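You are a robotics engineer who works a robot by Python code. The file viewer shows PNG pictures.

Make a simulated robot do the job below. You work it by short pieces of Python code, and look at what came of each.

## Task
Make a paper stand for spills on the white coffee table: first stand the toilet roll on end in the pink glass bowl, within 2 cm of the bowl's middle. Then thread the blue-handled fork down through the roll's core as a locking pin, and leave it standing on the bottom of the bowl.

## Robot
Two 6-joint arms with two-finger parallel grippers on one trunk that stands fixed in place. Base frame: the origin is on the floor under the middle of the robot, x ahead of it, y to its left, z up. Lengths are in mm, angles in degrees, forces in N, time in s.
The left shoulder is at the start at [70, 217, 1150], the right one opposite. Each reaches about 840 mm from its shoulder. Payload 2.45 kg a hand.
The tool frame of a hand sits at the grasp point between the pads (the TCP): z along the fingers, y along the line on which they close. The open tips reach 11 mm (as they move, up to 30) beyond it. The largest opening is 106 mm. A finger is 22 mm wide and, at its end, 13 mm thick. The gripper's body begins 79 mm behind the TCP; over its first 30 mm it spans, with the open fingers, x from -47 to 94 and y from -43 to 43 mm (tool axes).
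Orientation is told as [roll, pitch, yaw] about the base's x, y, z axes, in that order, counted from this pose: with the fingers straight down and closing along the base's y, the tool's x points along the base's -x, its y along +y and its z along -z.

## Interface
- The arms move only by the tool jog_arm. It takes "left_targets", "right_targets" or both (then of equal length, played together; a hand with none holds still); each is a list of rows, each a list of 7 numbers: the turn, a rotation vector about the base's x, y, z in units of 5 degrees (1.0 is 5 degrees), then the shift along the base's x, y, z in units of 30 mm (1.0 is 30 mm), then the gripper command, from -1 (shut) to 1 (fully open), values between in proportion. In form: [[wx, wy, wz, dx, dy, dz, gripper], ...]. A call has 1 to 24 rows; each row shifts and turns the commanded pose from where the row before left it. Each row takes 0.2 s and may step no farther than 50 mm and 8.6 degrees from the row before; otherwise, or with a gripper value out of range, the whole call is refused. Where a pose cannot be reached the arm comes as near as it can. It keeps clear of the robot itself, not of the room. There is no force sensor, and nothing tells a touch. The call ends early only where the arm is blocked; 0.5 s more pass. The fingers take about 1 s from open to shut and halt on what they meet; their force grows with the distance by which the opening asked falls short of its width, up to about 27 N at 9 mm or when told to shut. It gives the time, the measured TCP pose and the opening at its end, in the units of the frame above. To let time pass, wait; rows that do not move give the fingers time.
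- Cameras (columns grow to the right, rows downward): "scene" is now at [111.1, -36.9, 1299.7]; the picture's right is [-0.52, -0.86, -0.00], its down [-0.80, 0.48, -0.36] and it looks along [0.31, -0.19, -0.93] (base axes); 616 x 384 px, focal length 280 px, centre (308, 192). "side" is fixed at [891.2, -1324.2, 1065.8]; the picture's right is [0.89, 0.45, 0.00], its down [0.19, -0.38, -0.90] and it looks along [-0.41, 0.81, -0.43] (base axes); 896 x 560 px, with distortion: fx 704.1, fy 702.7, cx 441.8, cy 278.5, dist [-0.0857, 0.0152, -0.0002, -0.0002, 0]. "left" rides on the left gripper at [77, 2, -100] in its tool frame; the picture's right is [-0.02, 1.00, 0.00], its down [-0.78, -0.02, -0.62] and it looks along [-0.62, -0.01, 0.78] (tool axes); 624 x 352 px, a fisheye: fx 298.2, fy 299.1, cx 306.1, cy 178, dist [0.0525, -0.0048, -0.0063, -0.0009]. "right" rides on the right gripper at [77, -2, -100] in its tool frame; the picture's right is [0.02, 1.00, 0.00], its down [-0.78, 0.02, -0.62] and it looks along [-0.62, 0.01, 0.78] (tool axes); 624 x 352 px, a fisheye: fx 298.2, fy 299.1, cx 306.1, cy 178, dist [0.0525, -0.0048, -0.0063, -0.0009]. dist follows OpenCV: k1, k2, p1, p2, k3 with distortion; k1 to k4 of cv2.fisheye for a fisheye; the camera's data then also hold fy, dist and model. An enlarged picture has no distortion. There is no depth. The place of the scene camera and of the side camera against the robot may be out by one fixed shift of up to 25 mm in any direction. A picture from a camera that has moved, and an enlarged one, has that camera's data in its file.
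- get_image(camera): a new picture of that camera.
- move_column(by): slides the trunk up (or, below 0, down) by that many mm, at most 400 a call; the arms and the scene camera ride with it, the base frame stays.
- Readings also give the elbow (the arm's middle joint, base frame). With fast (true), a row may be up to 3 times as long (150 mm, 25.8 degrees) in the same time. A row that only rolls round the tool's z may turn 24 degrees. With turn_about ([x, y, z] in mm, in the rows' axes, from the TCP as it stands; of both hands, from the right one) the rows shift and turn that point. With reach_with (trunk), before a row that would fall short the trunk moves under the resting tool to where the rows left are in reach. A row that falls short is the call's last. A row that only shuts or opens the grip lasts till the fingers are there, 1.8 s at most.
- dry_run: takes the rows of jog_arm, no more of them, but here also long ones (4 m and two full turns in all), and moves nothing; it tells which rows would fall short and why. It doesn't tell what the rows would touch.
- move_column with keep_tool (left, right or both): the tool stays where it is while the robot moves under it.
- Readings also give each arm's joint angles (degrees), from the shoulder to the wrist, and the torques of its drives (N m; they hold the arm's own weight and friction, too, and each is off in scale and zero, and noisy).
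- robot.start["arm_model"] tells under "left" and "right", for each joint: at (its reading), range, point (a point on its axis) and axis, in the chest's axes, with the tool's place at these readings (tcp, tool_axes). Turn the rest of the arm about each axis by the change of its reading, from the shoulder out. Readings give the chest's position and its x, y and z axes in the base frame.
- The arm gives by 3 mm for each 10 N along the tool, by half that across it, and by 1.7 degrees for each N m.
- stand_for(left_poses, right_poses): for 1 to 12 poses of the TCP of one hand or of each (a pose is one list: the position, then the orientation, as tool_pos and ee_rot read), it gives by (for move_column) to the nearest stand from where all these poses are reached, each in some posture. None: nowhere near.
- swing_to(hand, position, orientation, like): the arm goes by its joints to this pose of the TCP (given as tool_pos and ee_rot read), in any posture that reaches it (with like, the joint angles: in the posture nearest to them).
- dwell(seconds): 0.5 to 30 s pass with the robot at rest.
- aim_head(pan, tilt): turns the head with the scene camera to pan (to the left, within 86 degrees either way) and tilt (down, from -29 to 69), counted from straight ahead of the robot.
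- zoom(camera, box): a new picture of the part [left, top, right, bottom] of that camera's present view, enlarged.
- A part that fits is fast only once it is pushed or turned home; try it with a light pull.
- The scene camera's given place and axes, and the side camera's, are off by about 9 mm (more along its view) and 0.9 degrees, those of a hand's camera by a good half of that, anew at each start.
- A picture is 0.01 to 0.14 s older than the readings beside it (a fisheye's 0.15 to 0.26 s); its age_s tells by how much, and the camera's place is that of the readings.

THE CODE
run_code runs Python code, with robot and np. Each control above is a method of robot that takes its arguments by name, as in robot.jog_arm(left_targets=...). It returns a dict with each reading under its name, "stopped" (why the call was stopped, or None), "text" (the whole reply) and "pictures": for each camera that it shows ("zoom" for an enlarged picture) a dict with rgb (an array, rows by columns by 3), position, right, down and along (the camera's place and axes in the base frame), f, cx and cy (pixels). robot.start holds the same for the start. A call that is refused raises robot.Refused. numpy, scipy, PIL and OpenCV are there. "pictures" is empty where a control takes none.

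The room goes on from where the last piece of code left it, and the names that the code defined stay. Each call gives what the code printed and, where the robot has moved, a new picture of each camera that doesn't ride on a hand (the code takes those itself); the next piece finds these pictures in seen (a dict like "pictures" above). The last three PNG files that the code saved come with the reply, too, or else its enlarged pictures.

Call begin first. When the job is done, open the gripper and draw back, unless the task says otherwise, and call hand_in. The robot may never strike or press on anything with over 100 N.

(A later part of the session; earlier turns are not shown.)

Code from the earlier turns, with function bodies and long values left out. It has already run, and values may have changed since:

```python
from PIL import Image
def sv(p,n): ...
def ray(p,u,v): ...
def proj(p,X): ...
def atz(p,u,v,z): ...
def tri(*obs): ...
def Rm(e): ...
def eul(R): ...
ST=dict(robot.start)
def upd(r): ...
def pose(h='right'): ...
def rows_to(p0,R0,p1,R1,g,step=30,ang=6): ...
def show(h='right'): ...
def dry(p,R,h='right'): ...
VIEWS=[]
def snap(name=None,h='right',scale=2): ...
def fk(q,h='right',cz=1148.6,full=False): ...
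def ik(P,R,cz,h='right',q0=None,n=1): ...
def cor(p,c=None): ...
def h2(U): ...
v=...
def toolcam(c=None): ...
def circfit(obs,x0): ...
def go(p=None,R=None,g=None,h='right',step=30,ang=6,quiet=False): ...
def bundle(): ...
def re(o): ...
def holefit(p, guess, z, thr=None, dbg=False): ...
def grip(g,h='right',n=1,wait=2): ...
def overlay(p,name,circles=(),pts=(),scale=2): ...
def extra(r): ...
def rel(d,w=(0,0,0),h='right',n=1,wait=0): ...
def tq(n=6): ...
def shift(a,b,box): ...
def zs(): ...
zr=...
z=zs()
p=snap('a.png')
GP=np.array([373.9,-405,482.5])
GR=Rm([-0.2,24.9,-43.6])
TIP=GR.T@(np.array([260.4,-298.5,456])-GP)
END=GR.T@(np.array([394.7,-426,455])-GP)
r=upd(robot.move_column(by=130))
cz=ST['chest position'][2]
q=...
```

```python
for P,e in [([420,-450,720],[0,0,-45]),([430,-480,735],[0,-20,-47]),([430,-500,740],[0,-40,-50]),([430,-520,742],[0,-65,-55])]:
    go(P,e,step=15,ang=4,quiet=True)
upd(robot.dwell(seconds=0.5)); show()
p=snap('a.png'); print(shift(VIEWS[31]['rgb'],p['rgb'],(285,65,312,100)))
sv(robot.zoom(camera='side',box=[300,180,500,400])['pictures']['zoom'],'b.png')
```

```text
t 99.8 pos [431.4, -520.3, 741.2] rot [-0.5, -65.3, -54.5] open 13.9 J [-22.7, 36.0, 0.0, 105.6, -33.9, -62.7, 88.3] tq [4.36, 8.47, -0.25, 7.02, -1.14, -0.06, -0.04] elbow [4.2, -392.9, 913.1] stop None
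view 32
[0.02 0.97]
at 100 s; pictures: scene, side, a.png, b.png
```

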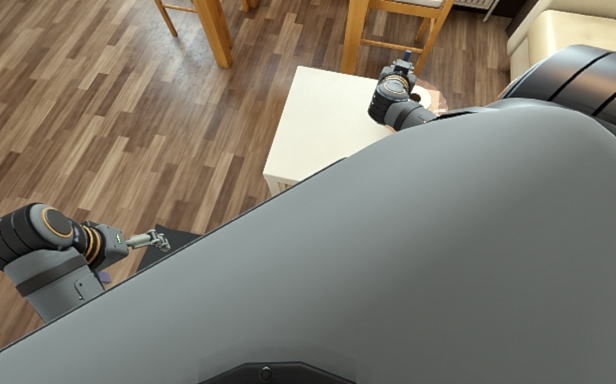

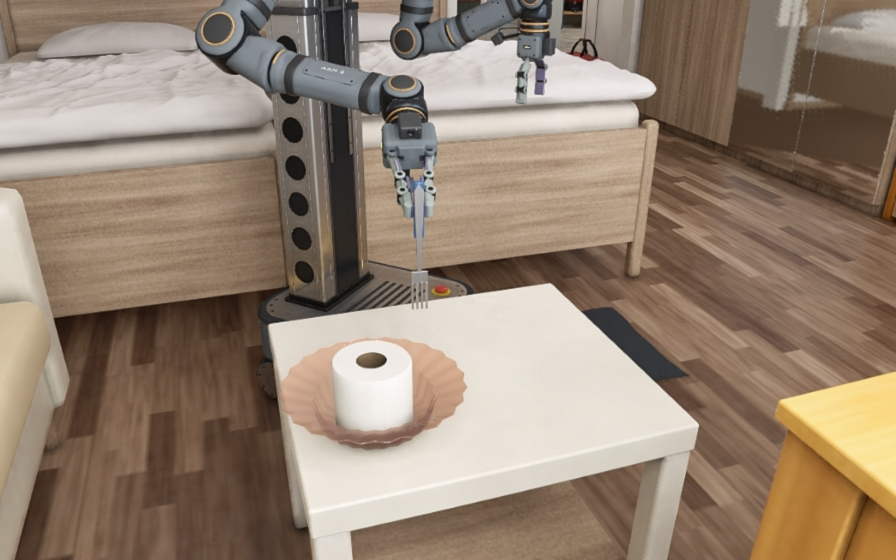

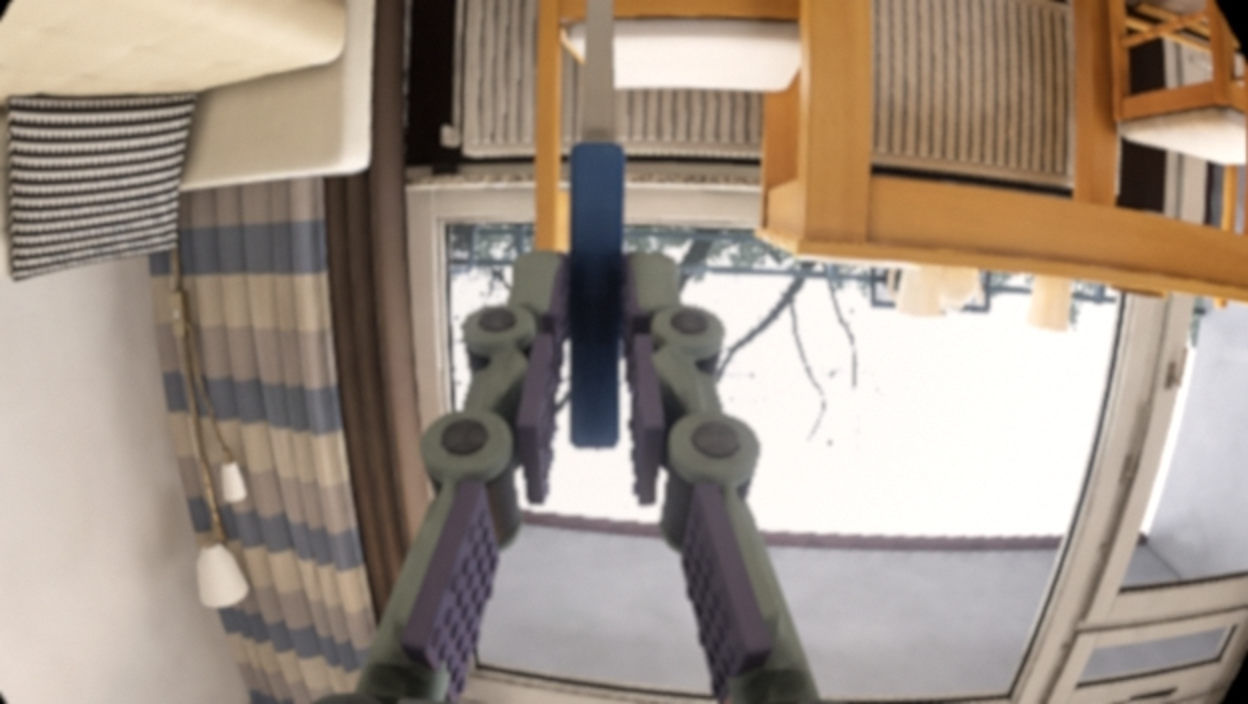

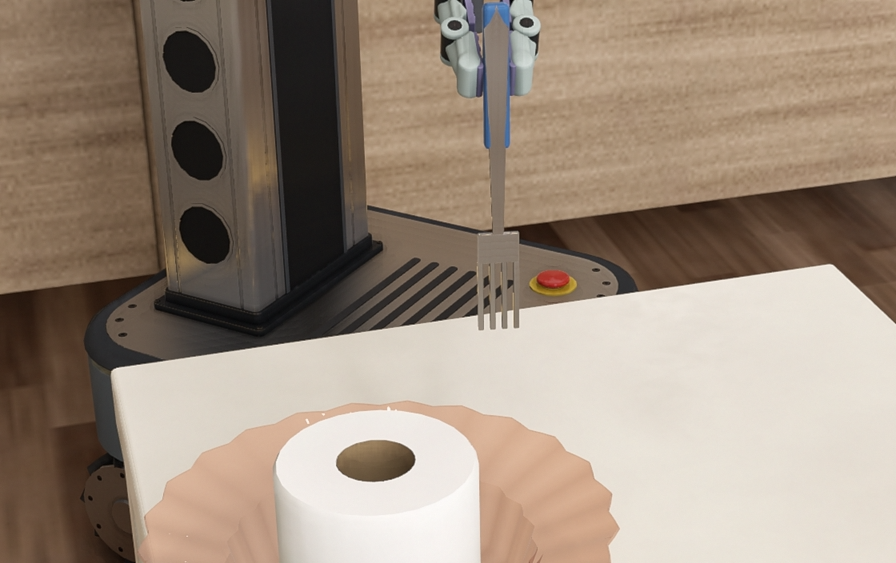

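```python
RF=Rm([0,-65,-55]); HC=np.array([430.8,-648.5])
def tipto(z,xy=None,R=None,step=10):
    R=RF if R is None else R; xy=HC if xy is None else xy
    go(np.array([*xy,z])-R@TIP,R,step=step,quiet=True); upd(robot.dwell(seconds=0.5)); show(); P,T=pose(); print('tip',(P+T@TIP).round(1),'end',(P+T@END).round(1))
tipto(585,step=15)
tipto(572)
def zb(): return robot.zoom(camera='side',box=[310,290,440,390])['pictures']['zoom']
Z1=zb(); sv(Z1,'b.png')
```

```text
t 102.4 pos [415.2, -626.4, 741.2] rot [0.5, -65.0, -55.3] open 13.9 J [-29.2, 57.1, 0.0, 95.6, -22.5, -53.7, 105.4] tq [4.83, 11.22, -0.23, 3.85, -1.04, -0.4, -0.04] elbow [16.3, -468.4, 989.1] stop None
tip [ 430.1 -648.   585.5] end [ 430.3 -649.5  770.7]
t 103.8 pos [414.7, -627.9, 726.1] rot [0.5, -65.0, -55.3] open 13.9 J [-26.7, 52.9, 0.0, 92.8, -25.3, -51.5, 103.3] tq [4.66, 12.08, -0.22, 4.25, -1.0, -0.36, -0.03] elbow [15.4, -453.1, 971.5] stop None
tip [ 429.6 -649.5  570.4] end [ 429.8 -651.   755.6]
at 104 s; pictures: scene, side, b.png
```

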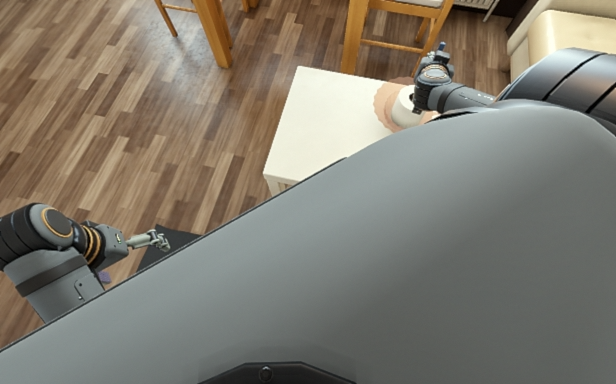

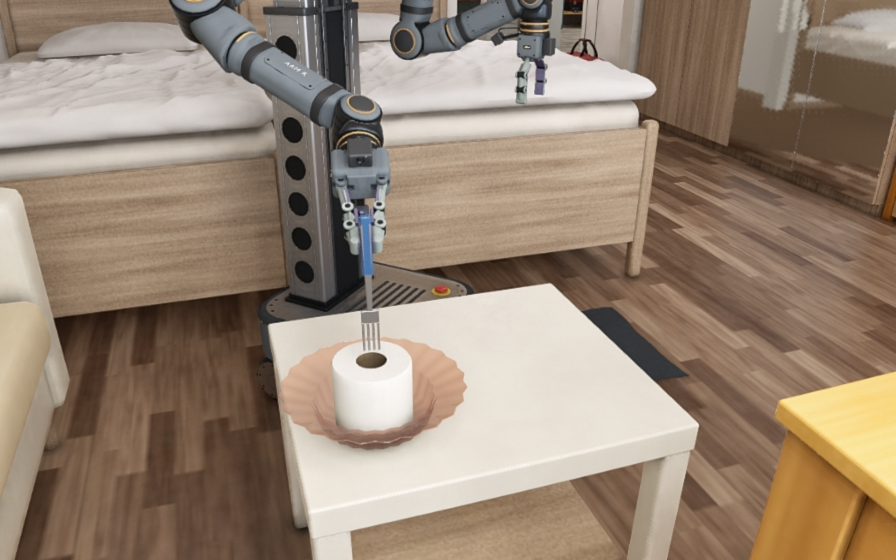

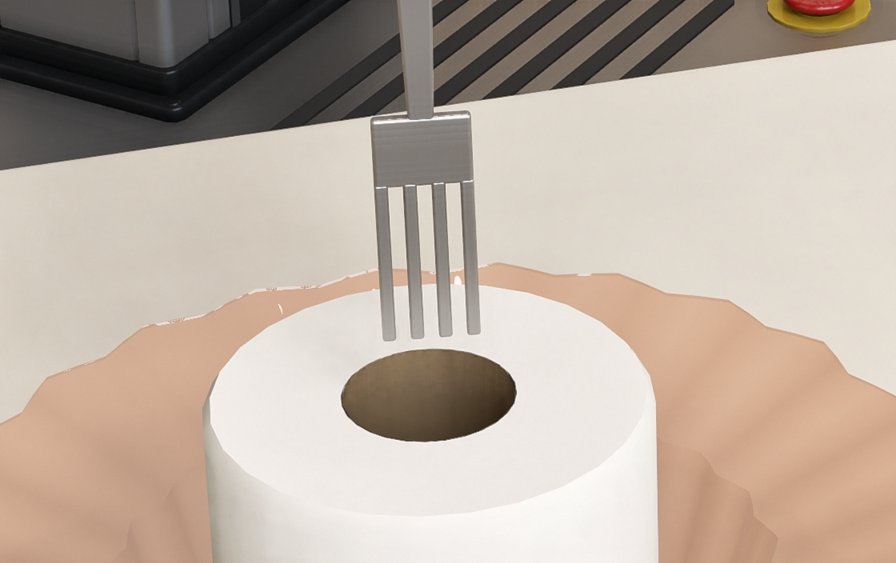

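```python
rel([-0.5,-0.3,-25],n=5,wait=2); show(); sv(zb(),'a.png')
P,T=pose(); print('tip',(P+T@TIP).round(1))
```

```text
t 105.3 pos [416.9, -626.4, 701.9] rot [0.5, -65.1, -55.3] open 13.9 J [-23.1, 46.8, 0.0, 87.7, -30.5, -47.7, 101.9] tq [4.24, 11.43, -0.29, 4.73, -0.89, -0.3, -0.05] elbow [17.8, -431.4, 947.3] stop None
tip [ 431.9 -648.2  546.3]
at 105 s; pictures: scene, side, a.png
```

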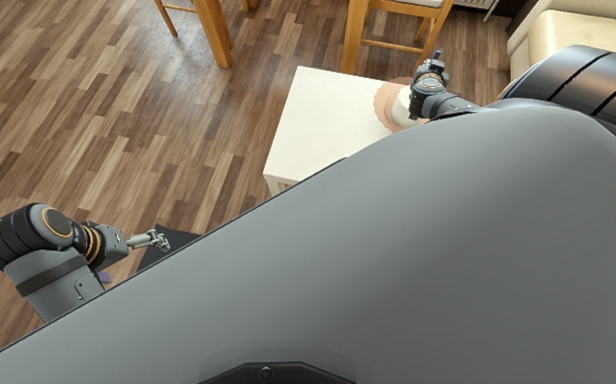

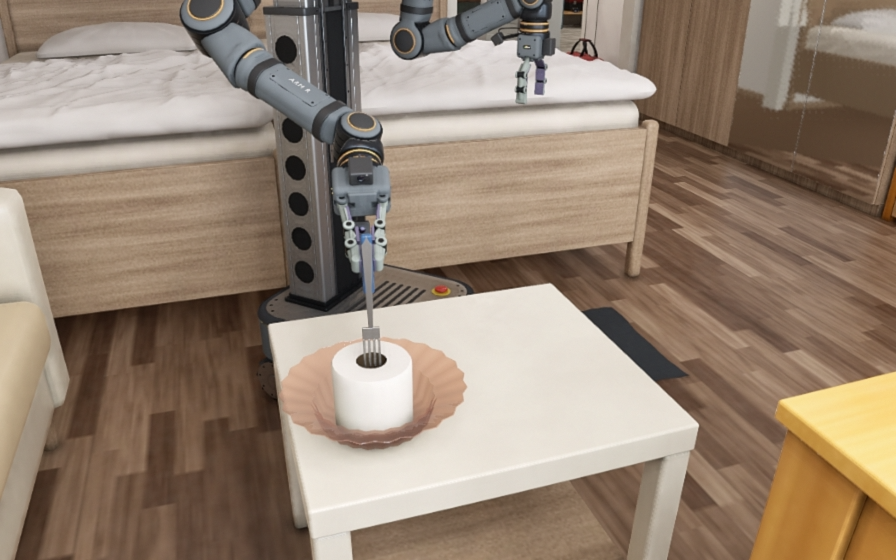

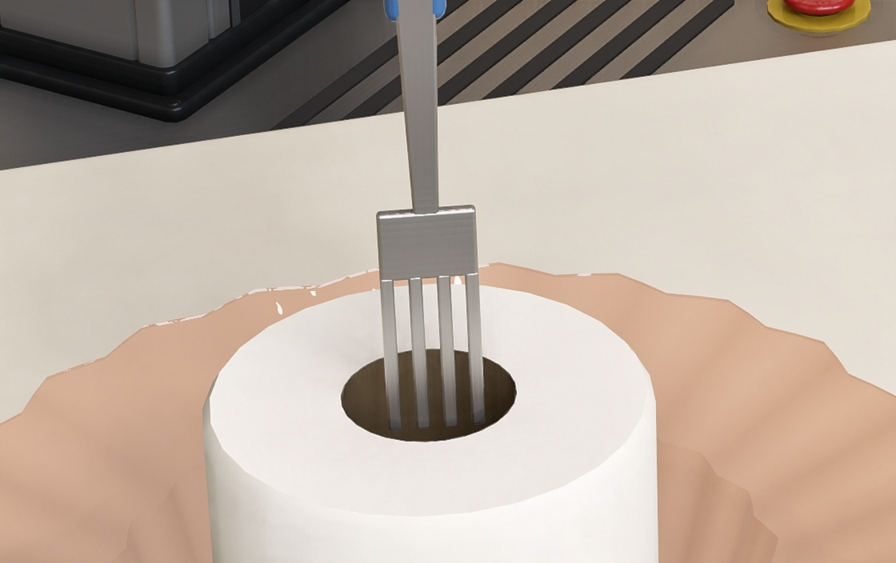

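```python
LD=np.array([np.cos(np.radians(-55)),np.sin(np.radians(-55))])
XY=HC+np.array([-0.8,-0.6])
tipto(490,XY,step=8)
RL=Rm([0,-59,-55])
tipto(466,XY+2*LD,RL,step=6)
def zc(): return robot.zoom(camera='side',box=[300,260,450,400])['pictures']['zoom']['rgb']
zr=zc(); Image.fromarray(zr).save('b.png'); pr=snap('a.png')
```

```text
t 107.8 pos [414.1, -627.5, 646.6] rot [-1.0, -64.7, -54.5] open 13.9 J [-15.6, 37.1, 0.0, 74.6, -41.7, -40.3, 103.2] tq [5.03, 11.51, -0.27, 5.6, -0.82, -0.37, -0.03] elbow [37.4, -398.5, 908.7] stop None
tip [ 426.9 -649.6  490.8] end [ 429.3 -650.6  676. ]
t 109.7 pos [425.9, -641.9, 622.4] rot [0.8, -59.4, -55.7] open 13.9 J [-9.7, 36.8, 0.0, 66.3, -34.4, -33.8, 96.5] tq [6.16, 12.13, -0.27, 5.33, -0.72, -0.19, 0.0] elbow [59.5, -395.3, 907.1] stop None
tip [ 432.4 -650.7  464.9] end [ 442.4 -667.3  649.1]
view 33
at 110 s; pictures: scene, side, b.png, a.png
```

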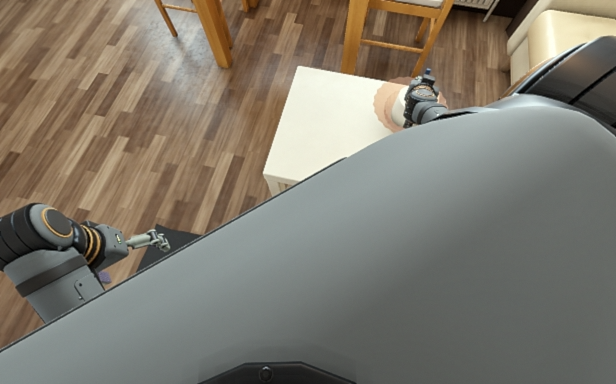

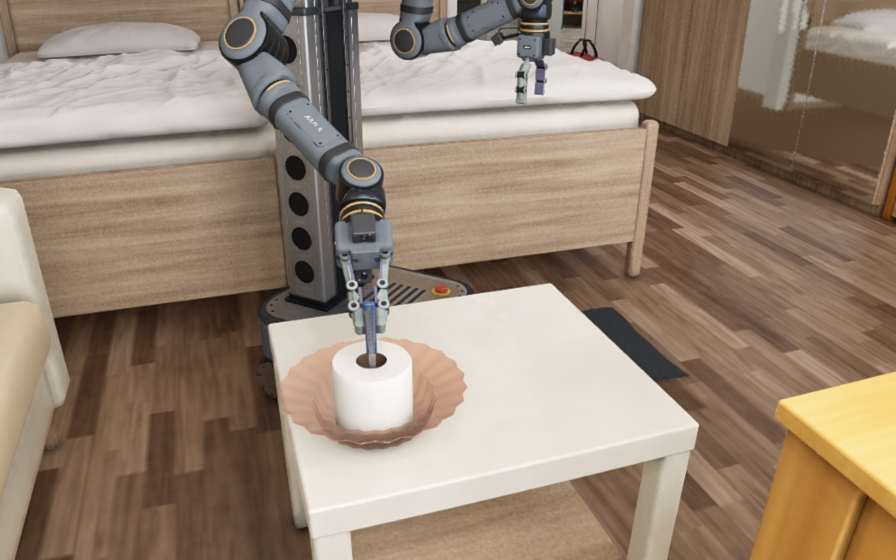

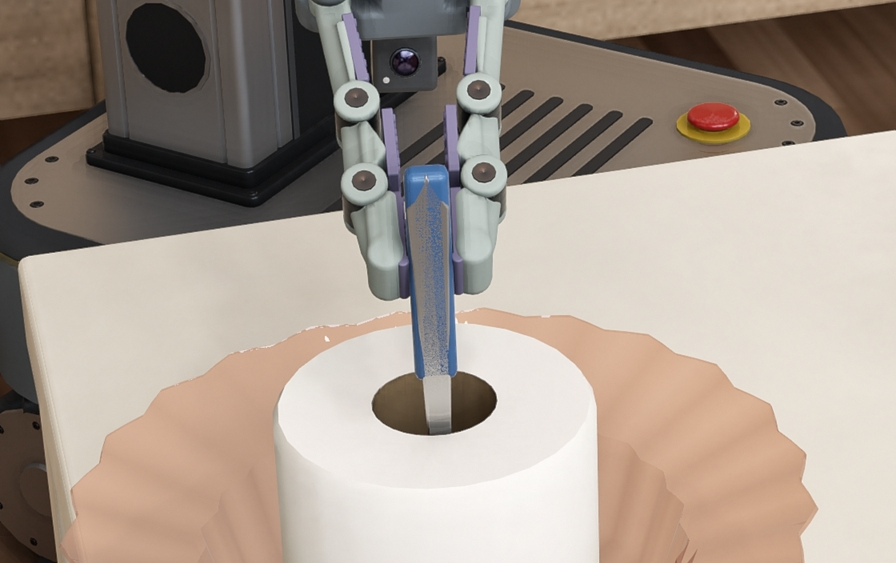

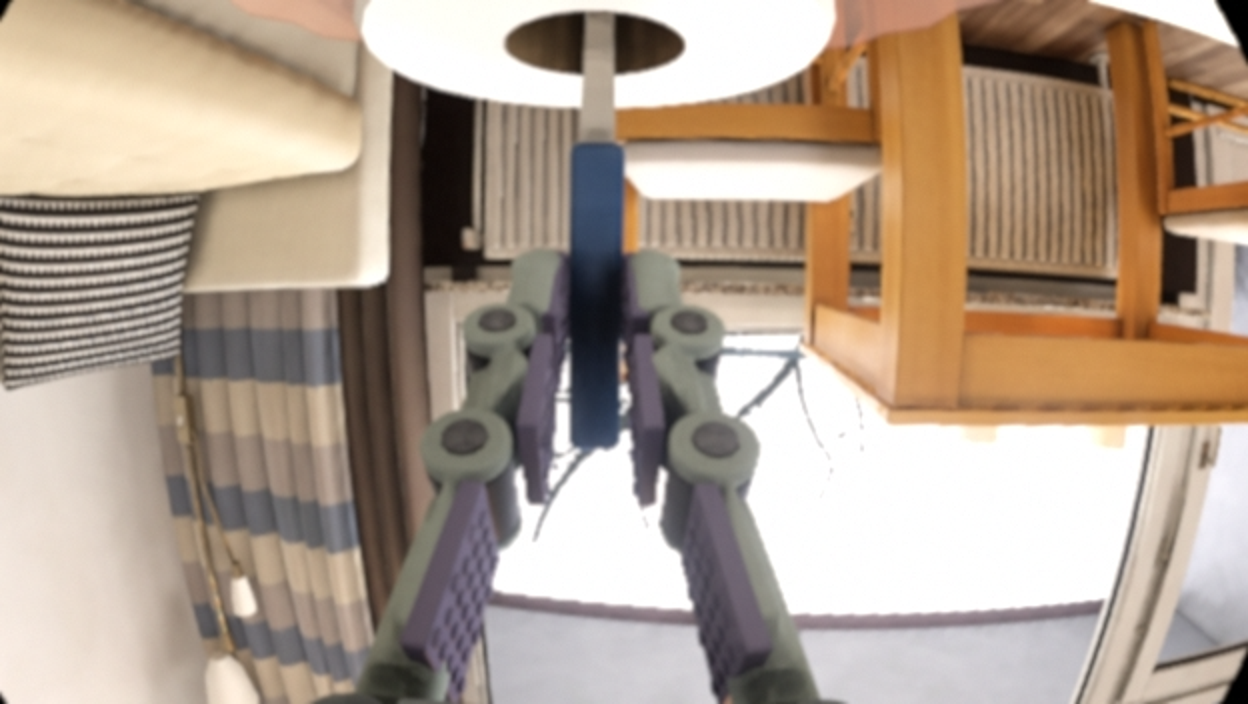

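```python
z0=zr
for k in range(11):
    rel([0,0,-1.5],wait=2); z=zc(); s=shift(zr,z,(412,300,460,385)) ; s2=shift(zr,z,(335,150,400,300)); zr=z
    P,T=pose(); print('tip z',(P+T@TIP)[2].round(1),'fork',s,'finger',s2,'roll',shift(z0,z,(365,380,410,440)),'tq',ST['right_joint torques'])
    if s is None or s[1]<1.6: break
Image.fromarray(z).save('b.png'); snap('a.png')
```

```text
tip z 462.6 fork [-0.75  1.28] finger [-0.22  4.41] roll [-0.01 -0.01] tq [5.89, 12.29, -0.25, 5.65, -0.59, -0.14, -0.07]
view 34
at 110 s; pictures: scene, side, b.png, a.png
```

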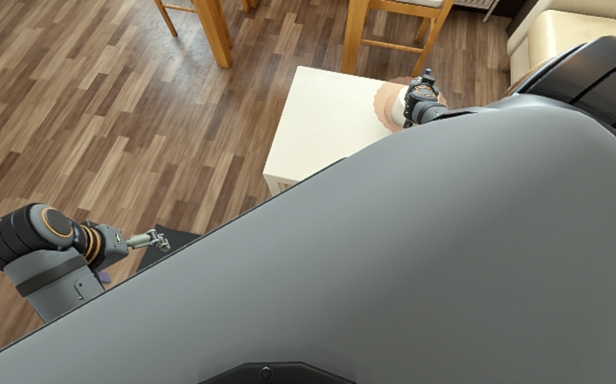

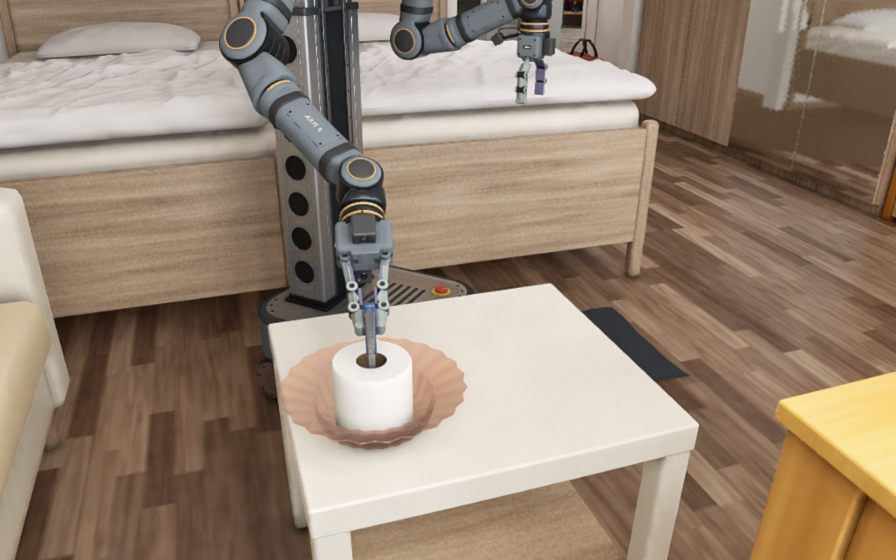

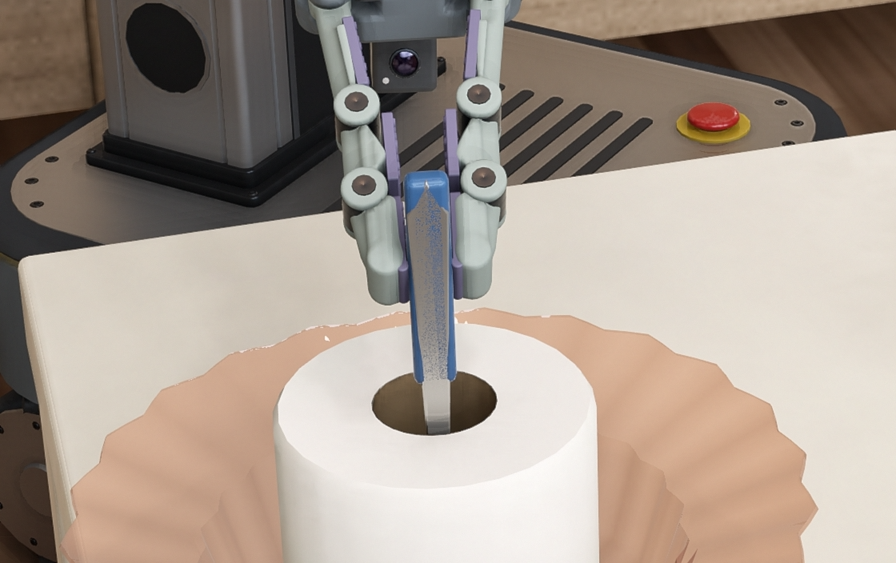

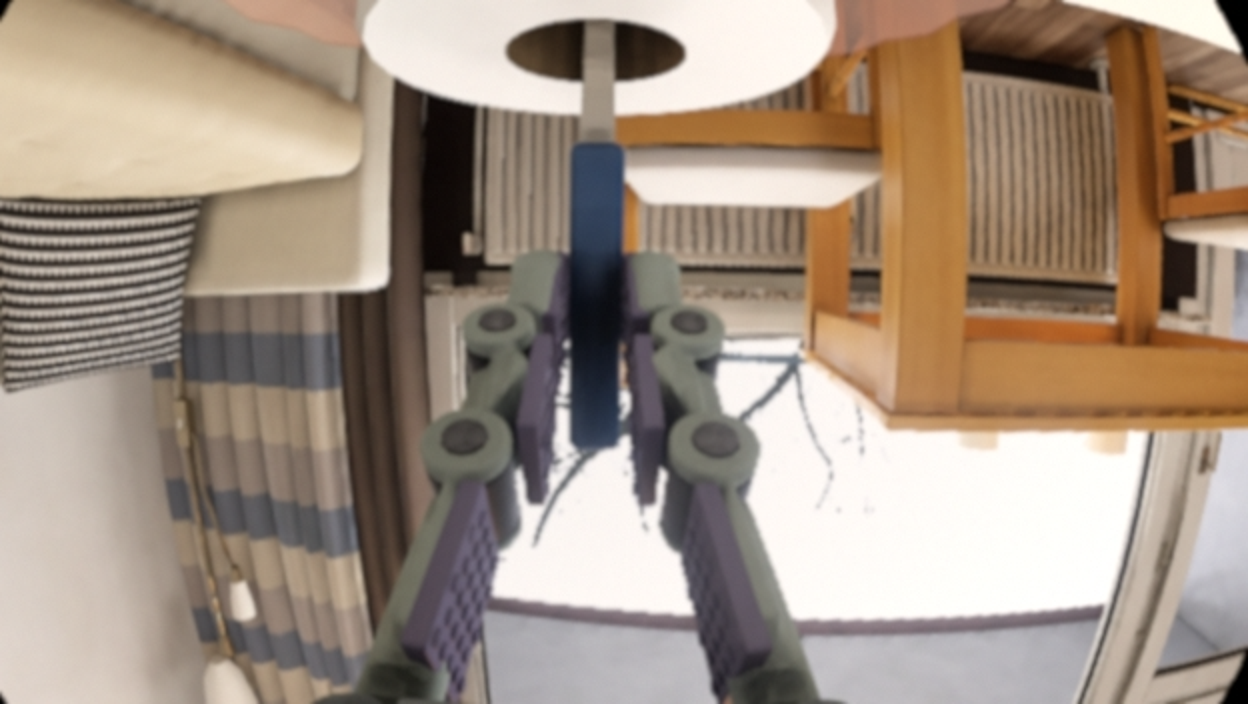

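```python
def bluetop(im):
    a=im.astype(float); m=(a[...,2]-a[...,0]>45)&(a[...,1]-a[...,0]>15); m[:,:395]=0; m[:,470:]=0; m[:120]=0
    ys,xs=np.nonzero(m); t=np.sort(ys)[:60].mean(); return round(t,1)
b=bluetop(zr); print(b)
for k in range(10):
    rel([0,0,-1.5],wait=2); z=zc(); b2=bluetop(z); s2=shift(zr,z,(335,150,400,300)); zr=z
    P,T=pose(); print('tip',(P+T@TIP).round(1),'fork',round(b2-b,1),'finger',s2,'roll',shift(z0,z,(365,380,410,440)),'tq',ST['right_joint torques'])
    if b2-b<1.8 or ST['right_joint torques'][4]>-0.25: break
    b=b2
Image.fromarray(z).save('b.png'); snap('a.png')
```

```text
171.8
tip [ 429.9 -651.2  462.4] fork 4.5 finger [-0.54  4.18] roll [-0.01 -0.02] tq [6.05, 11.46, -0.23, 5.56, -0.6, -0.16, -0.07]
tip [ 430.8 -650.9  461.1] fork 4.8 finger [-0.44  4.41] roll [-0.02 -0.02] tq [6.15, 11.54, -0.29, 5.59, -0.6, -0.17, -0.05]
tip [ 430.8 -650.9  459.5] fork 2.6 finger [1.19 2.3 ] roll [-0.03 -0.05] tq [6.72, 11.31, -0.27, 5.22, -0.74, -0.05, -0.01]
tip [ 432.  -650.9  456.9] fork 5.1 finger [-0.24  4.68] roll [-0.02 -0.03] tq [6.2, 11.66, -0.26, 5.47, -0.6, -0.15, -0.05]
tip [ 431.5 -649.1  455.9] fork 4.3 finger [1.61 4.2 ] roll [-0.03 -0.08] tq [6.76, 11.5, -0.24, 5.41, -0.58, -0.16, -0.07]
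tip [ 431.3 -649.3  455.5] fork 1.0 finger [-0.54  0.97] roll [0.63 0.  ] tq [6.37, 11.01, -0.25, 5.04, -0.57, -0.17, -0.03]
view 35
at 115 s; pictures: scene, side, b.png, a.png
```

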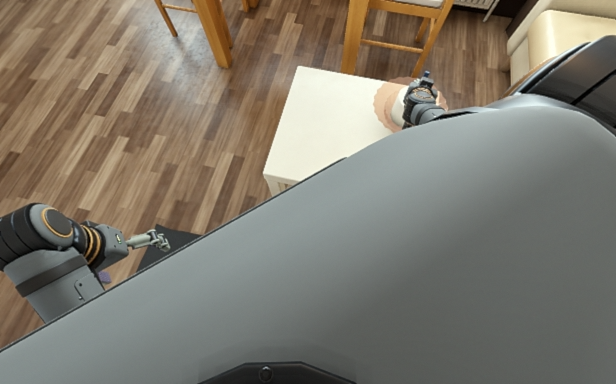

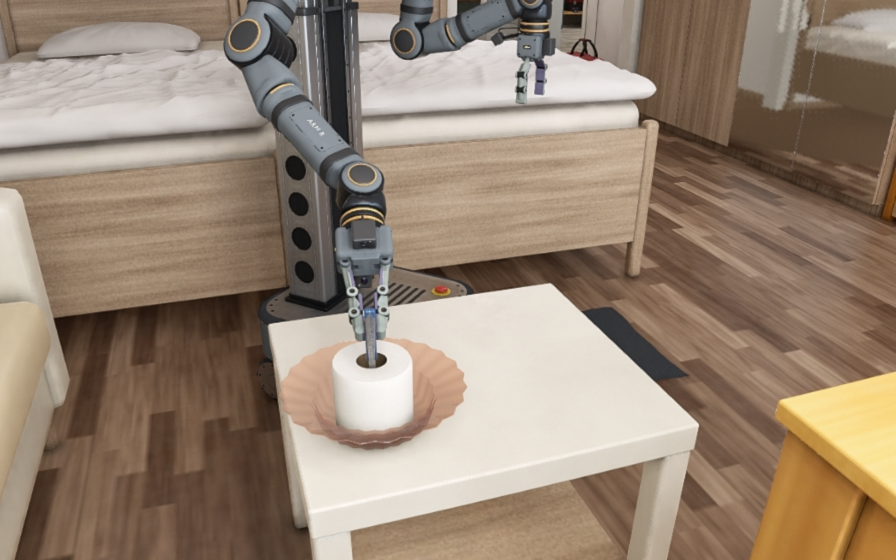

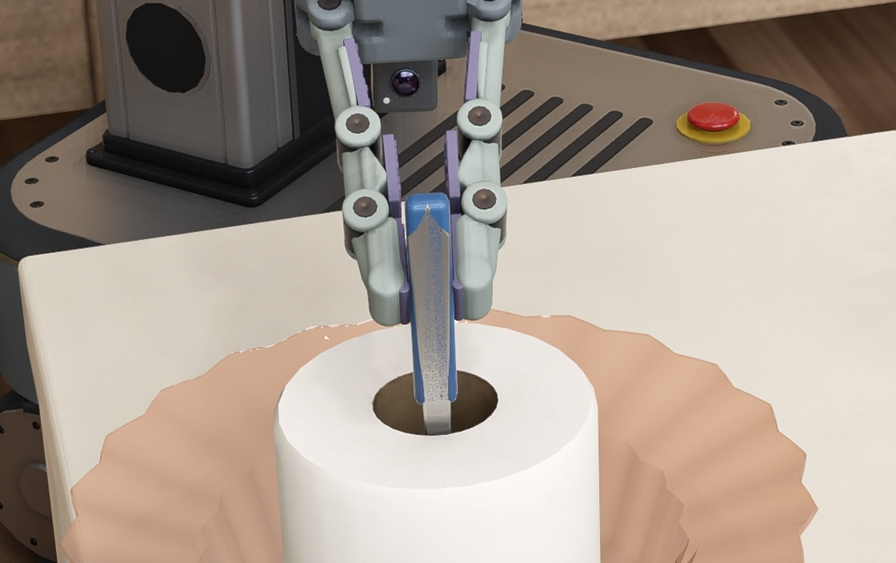

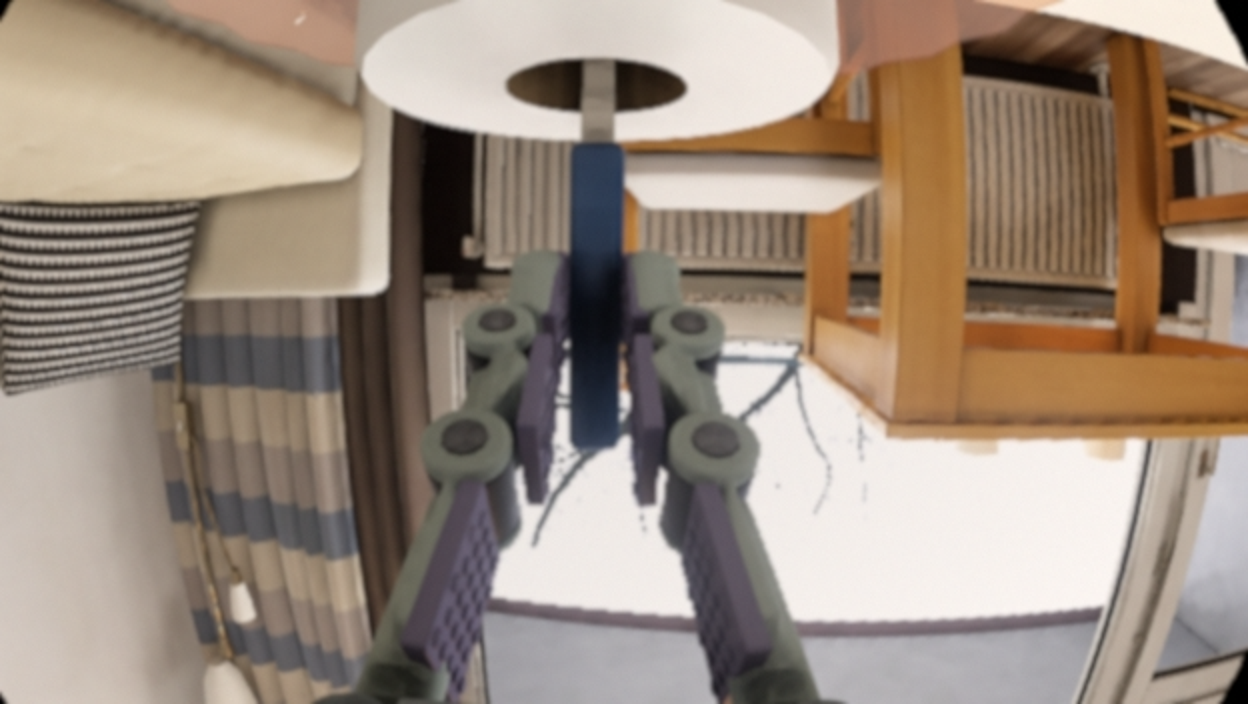

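```python
grip(-0.76,n=2,wait=0); grip(-0.62,n=3,wait=1); sv({'rgb':zc()},'c.png'); grip(-0.1,n=3,wait=2)
Image.fromarray(zc()).save('b.png'); snap('a.png')
```

```text
t 115.9 pos [426.2, -640.1, 612.2] rot [0.3, -58.9, -55.3] open 12.4 J [-8.0, 35.5, 0.0, 63.3, -36.0, -32.4, 96.7] tq [6.7, 11.11, -0.27, 5.1, -0.7, -0.2, 0.01] elbow [69.3, -389.7, 901.5] stop None
t 116.8 pos [425.9, -640.4, 612.3] rot [0.3, -58.9, -55.3] open 20.3 J [-8.1, 35.6, 0.0, 63.4, -35.9, -32.3, 96.7] tq [6.47, 12.13, -0.16, 5.49, -0.53, -0.21, -0.08] elbow [67.3, -389.3, 902.5] stop None
t 118.6 pos [425.9, -639.9, 612.7] rot [0.8, -59.1, -55.7] open 48.0 J [-8.2, 35.5, 0.0, 63.5, -36.4, -32.3, 97.4] tq [6.08, 12.01, -0.23, 5.23, -0.62, -0.16, -0.01] elbow [67.3, -389.3, 902.5] stop None
view 36
at 119 s; pictures: scene, side, c.png, b.png, a.png
```

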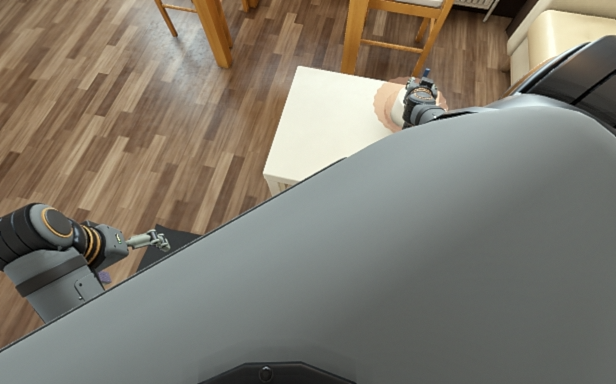

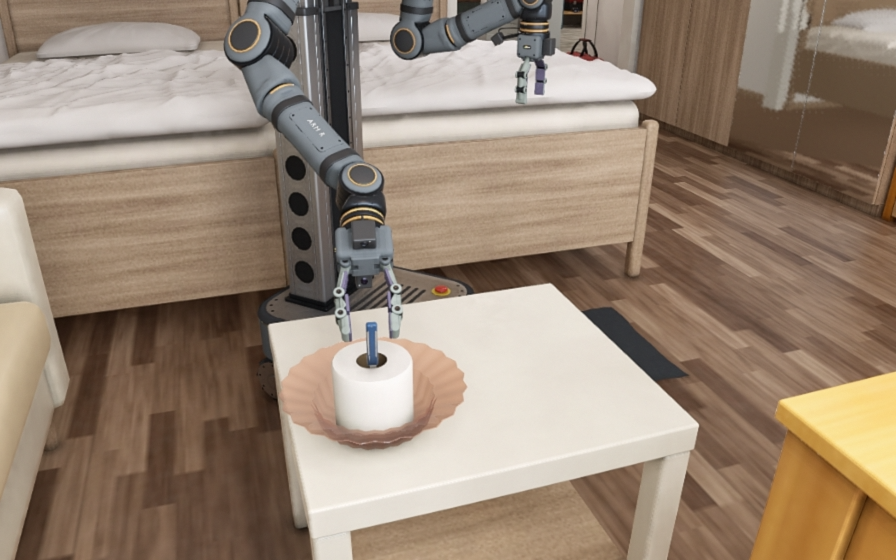

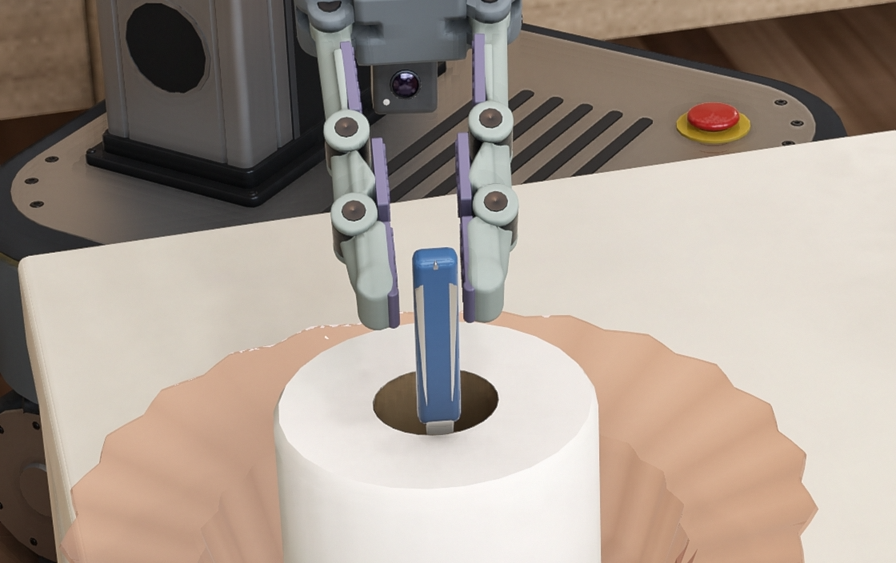

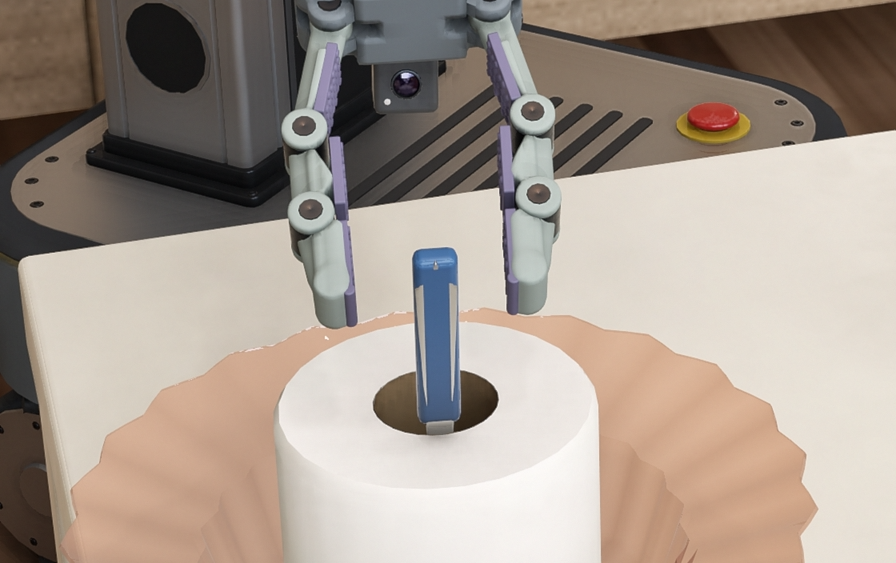

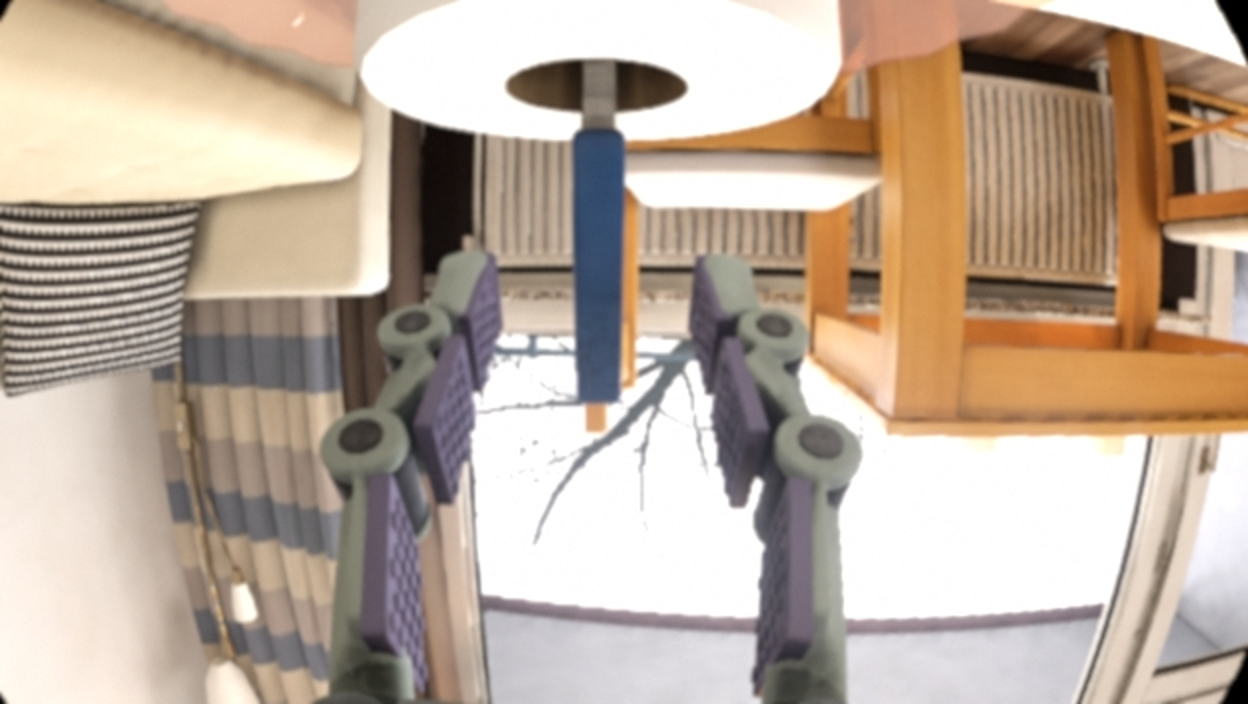

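```python
P,T=pose()
go(P-T[:,2]*60+[0,0,10],T,step=12)
grip(1.0,wait=0)
go([385,-575,730],[0,-30,-55],step=20,ang=5,quiet=True)
go([430,-640,730],[0,0,-55],step=20,ang=5); upd(robot.dwell(seconds=0.5)); pA=snap('a.png')
u,v=proj(cor(pA),[431,-648,553])[0]
zA=robot.zoom(camera='right',box=[int(u-60),max(0,int(v-45)),int(u+60),int(v+75)])['pictures']['zoom']; sv(zA,'c.png')
Image.fromarray(zc()).save('b.png')
```

```text
t 120.3 pos [395.8, -600.5, 653.7] rot [0.8, -59.1, -55.7] open 48.0 J [-23.1, 41.1, 0.0, 85.8, -29.1, -45.2, 98.1] tq [4.15, 10.59, -0.2, 4.8, -0.82, -0.12, 0.0] elbow [8.2, -414.2, 931.2] stop None
t 121.2 pos [395.8, -600.6, 653.5] rot [0.6, -58.9, -55.6] open 105.8 J [-23.1, 41.2, 0.0, 85.9, -28.8, -45.3, 97.9] tq [3.55, 10.91, -0.25, 5.26, -0.75, -0.17, -0.03] elbow [8.2, -414.2, 931.2] stop None
NOTE: ["right hand out of reach, approached as far as the arm can: row 6 (row 6: the arm can't take that pose from this posture; short by 14.0 mm and 5.0 degrees)"]
Traceback (most recent call last):
  File "code37", line 5, in <module>
    go([385,-575,730],[0,-30,-55],step=20,ang=5,quiet=True)
    ~~^^^^^^^^^^^^^^^^^^^^^^^^^^^^^^^^^^^^^^^^^^^^^^^^^^^^^
  File "code9", line 19, in go
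    if e>6 or r['stopped']: raise RuntimeError('short by %.1f'%e)
                            ^^^^^^^^^^^^^^^^^^^^^^^^^^^^^^^^^^^^^
RuntimeError: short by 13.6
at 123 s; pictures: scene, side
```

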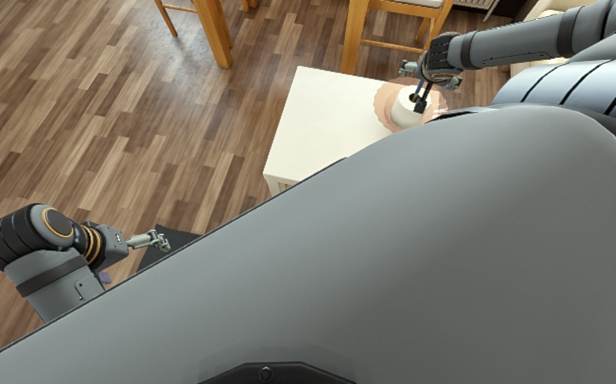

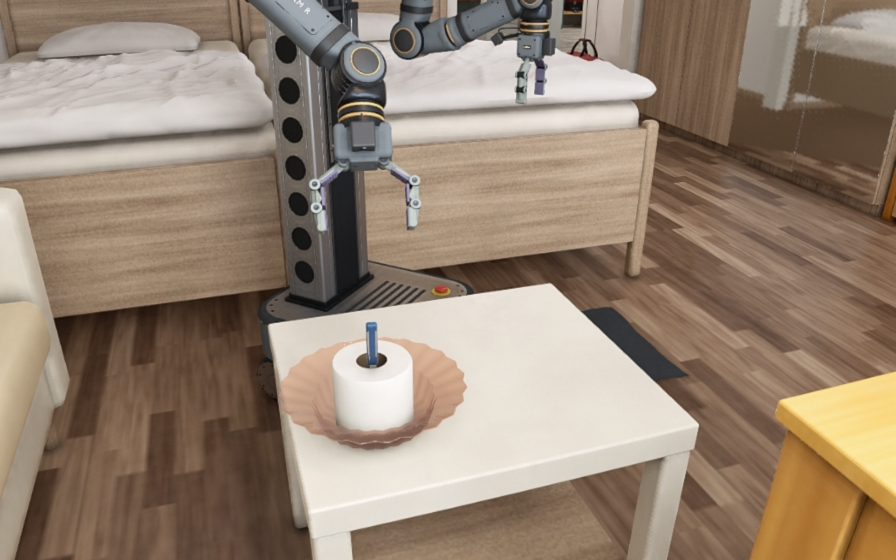

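```python
show()
q=ST['right_joint angles']; cz=ST['chest position'][2]
for P,e in [([420,-580,720],[0,-20,-55]),([450,-620,720],[0,0,-55]),([460,-650,720],[0,10,-55]),([480,-560,710],[0,0,-130])]:
    q,er=ik(P,e,cz,q0=q); print(P,e,q,er)
dry([450,-600,725],[0,-10,-55])
```

```text
t 123.1 pos [387.3, -579.1, 717.2] rot [-0.1, -34.9, -54.9] open 105.8 J [-43.8, 87.4, 0.0, 102.1, 27.9, -46.9, 105.2] tq [6.53, 10.7, -0.24, 0.38, -0.44, -0.27, -0.09] elbow [81.3, -515.5, 1117.7] stop None
[420, -580, 720] [0, -20, -55] [-13.8  64.6   0.   88.6  47.2 -64.6  59.8] 0.0
[450, -620, 720] [0, 0, -55] [ 26.6  48.4   0.   46.9  42.1 -85.6  24.2] 0.0
[460, -650, 720] [0, 10, -55] [ 54.1  45.3   0.   10.9  26.8 -81.3   8.7] 24.2
[480, -560, 710] [0, 0, -130] [ 61.2  36.7   0.    2.   18.  -74.6  90.3] 32.1
every row is in reach
at 123 s; pictures: scene, side
```

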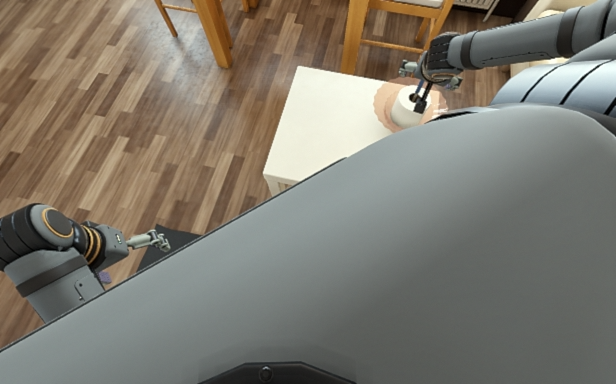

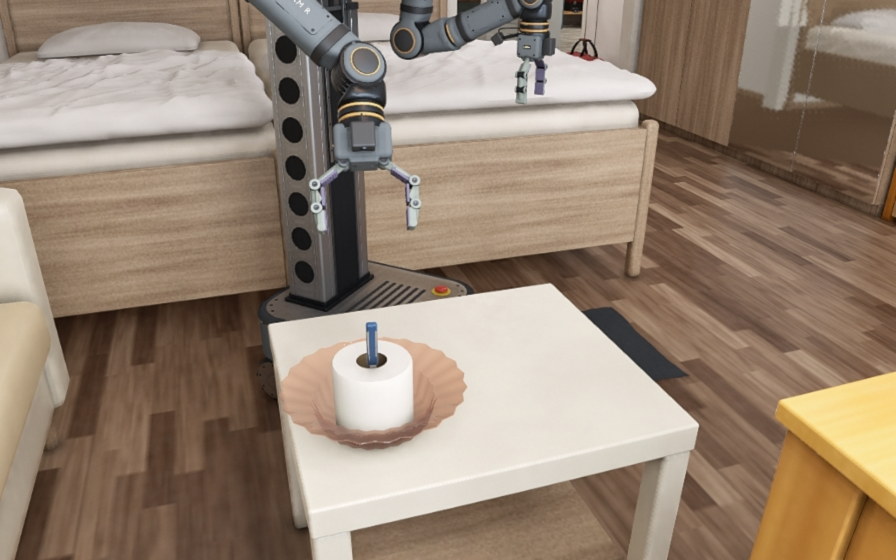

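```python
go([440,-600,720],[0,-10,-55],step=15,ang=4)
go([450,-650,725],[0,0,-55],step=15,ang=4); upd(robot.dwell(seconds=0.5)); pA=snap('a.png')
u,v=proj(cor(pA),[431,-648,553])[0]; print(u,v)
zA=robot.zoom(camera='right',box=[int(u-70),max(0,int(v-45)),int(u+70),int(v+85)])['pictures']['zoom']; sv(zA,'c.png')
```

```text
t 125.1 pos [439.5, -599.9, 719.9] rot [0.1, -10.3, -55.0] open 105.8 J [4.8, 55.5, 0.0, 72.1, 48.9, -76.7, 41.3] tq [8.8, 14.85, -0.16, 4.67, -0.19, 0.27, 0.02] elbow [111.9, -459.7, 982.5] stop None
t 126.6 pos [450.7, -649.4, 725.2] rot [0.2, 0.4, -54.9] open 105.8 J [36.4, 48.1, 0.0, 33.8, 37.4, -83.6, 16.3] tq [12.57, 12.02, -0.21, 5.89, 0.0, 0.03, -0.07] elbow [210.9, -438.0, 1005.4] stop None
view 37
282.19274156626136 49.098011855641545
at 127 s; pictures: scene, side, a.png, c.png
```

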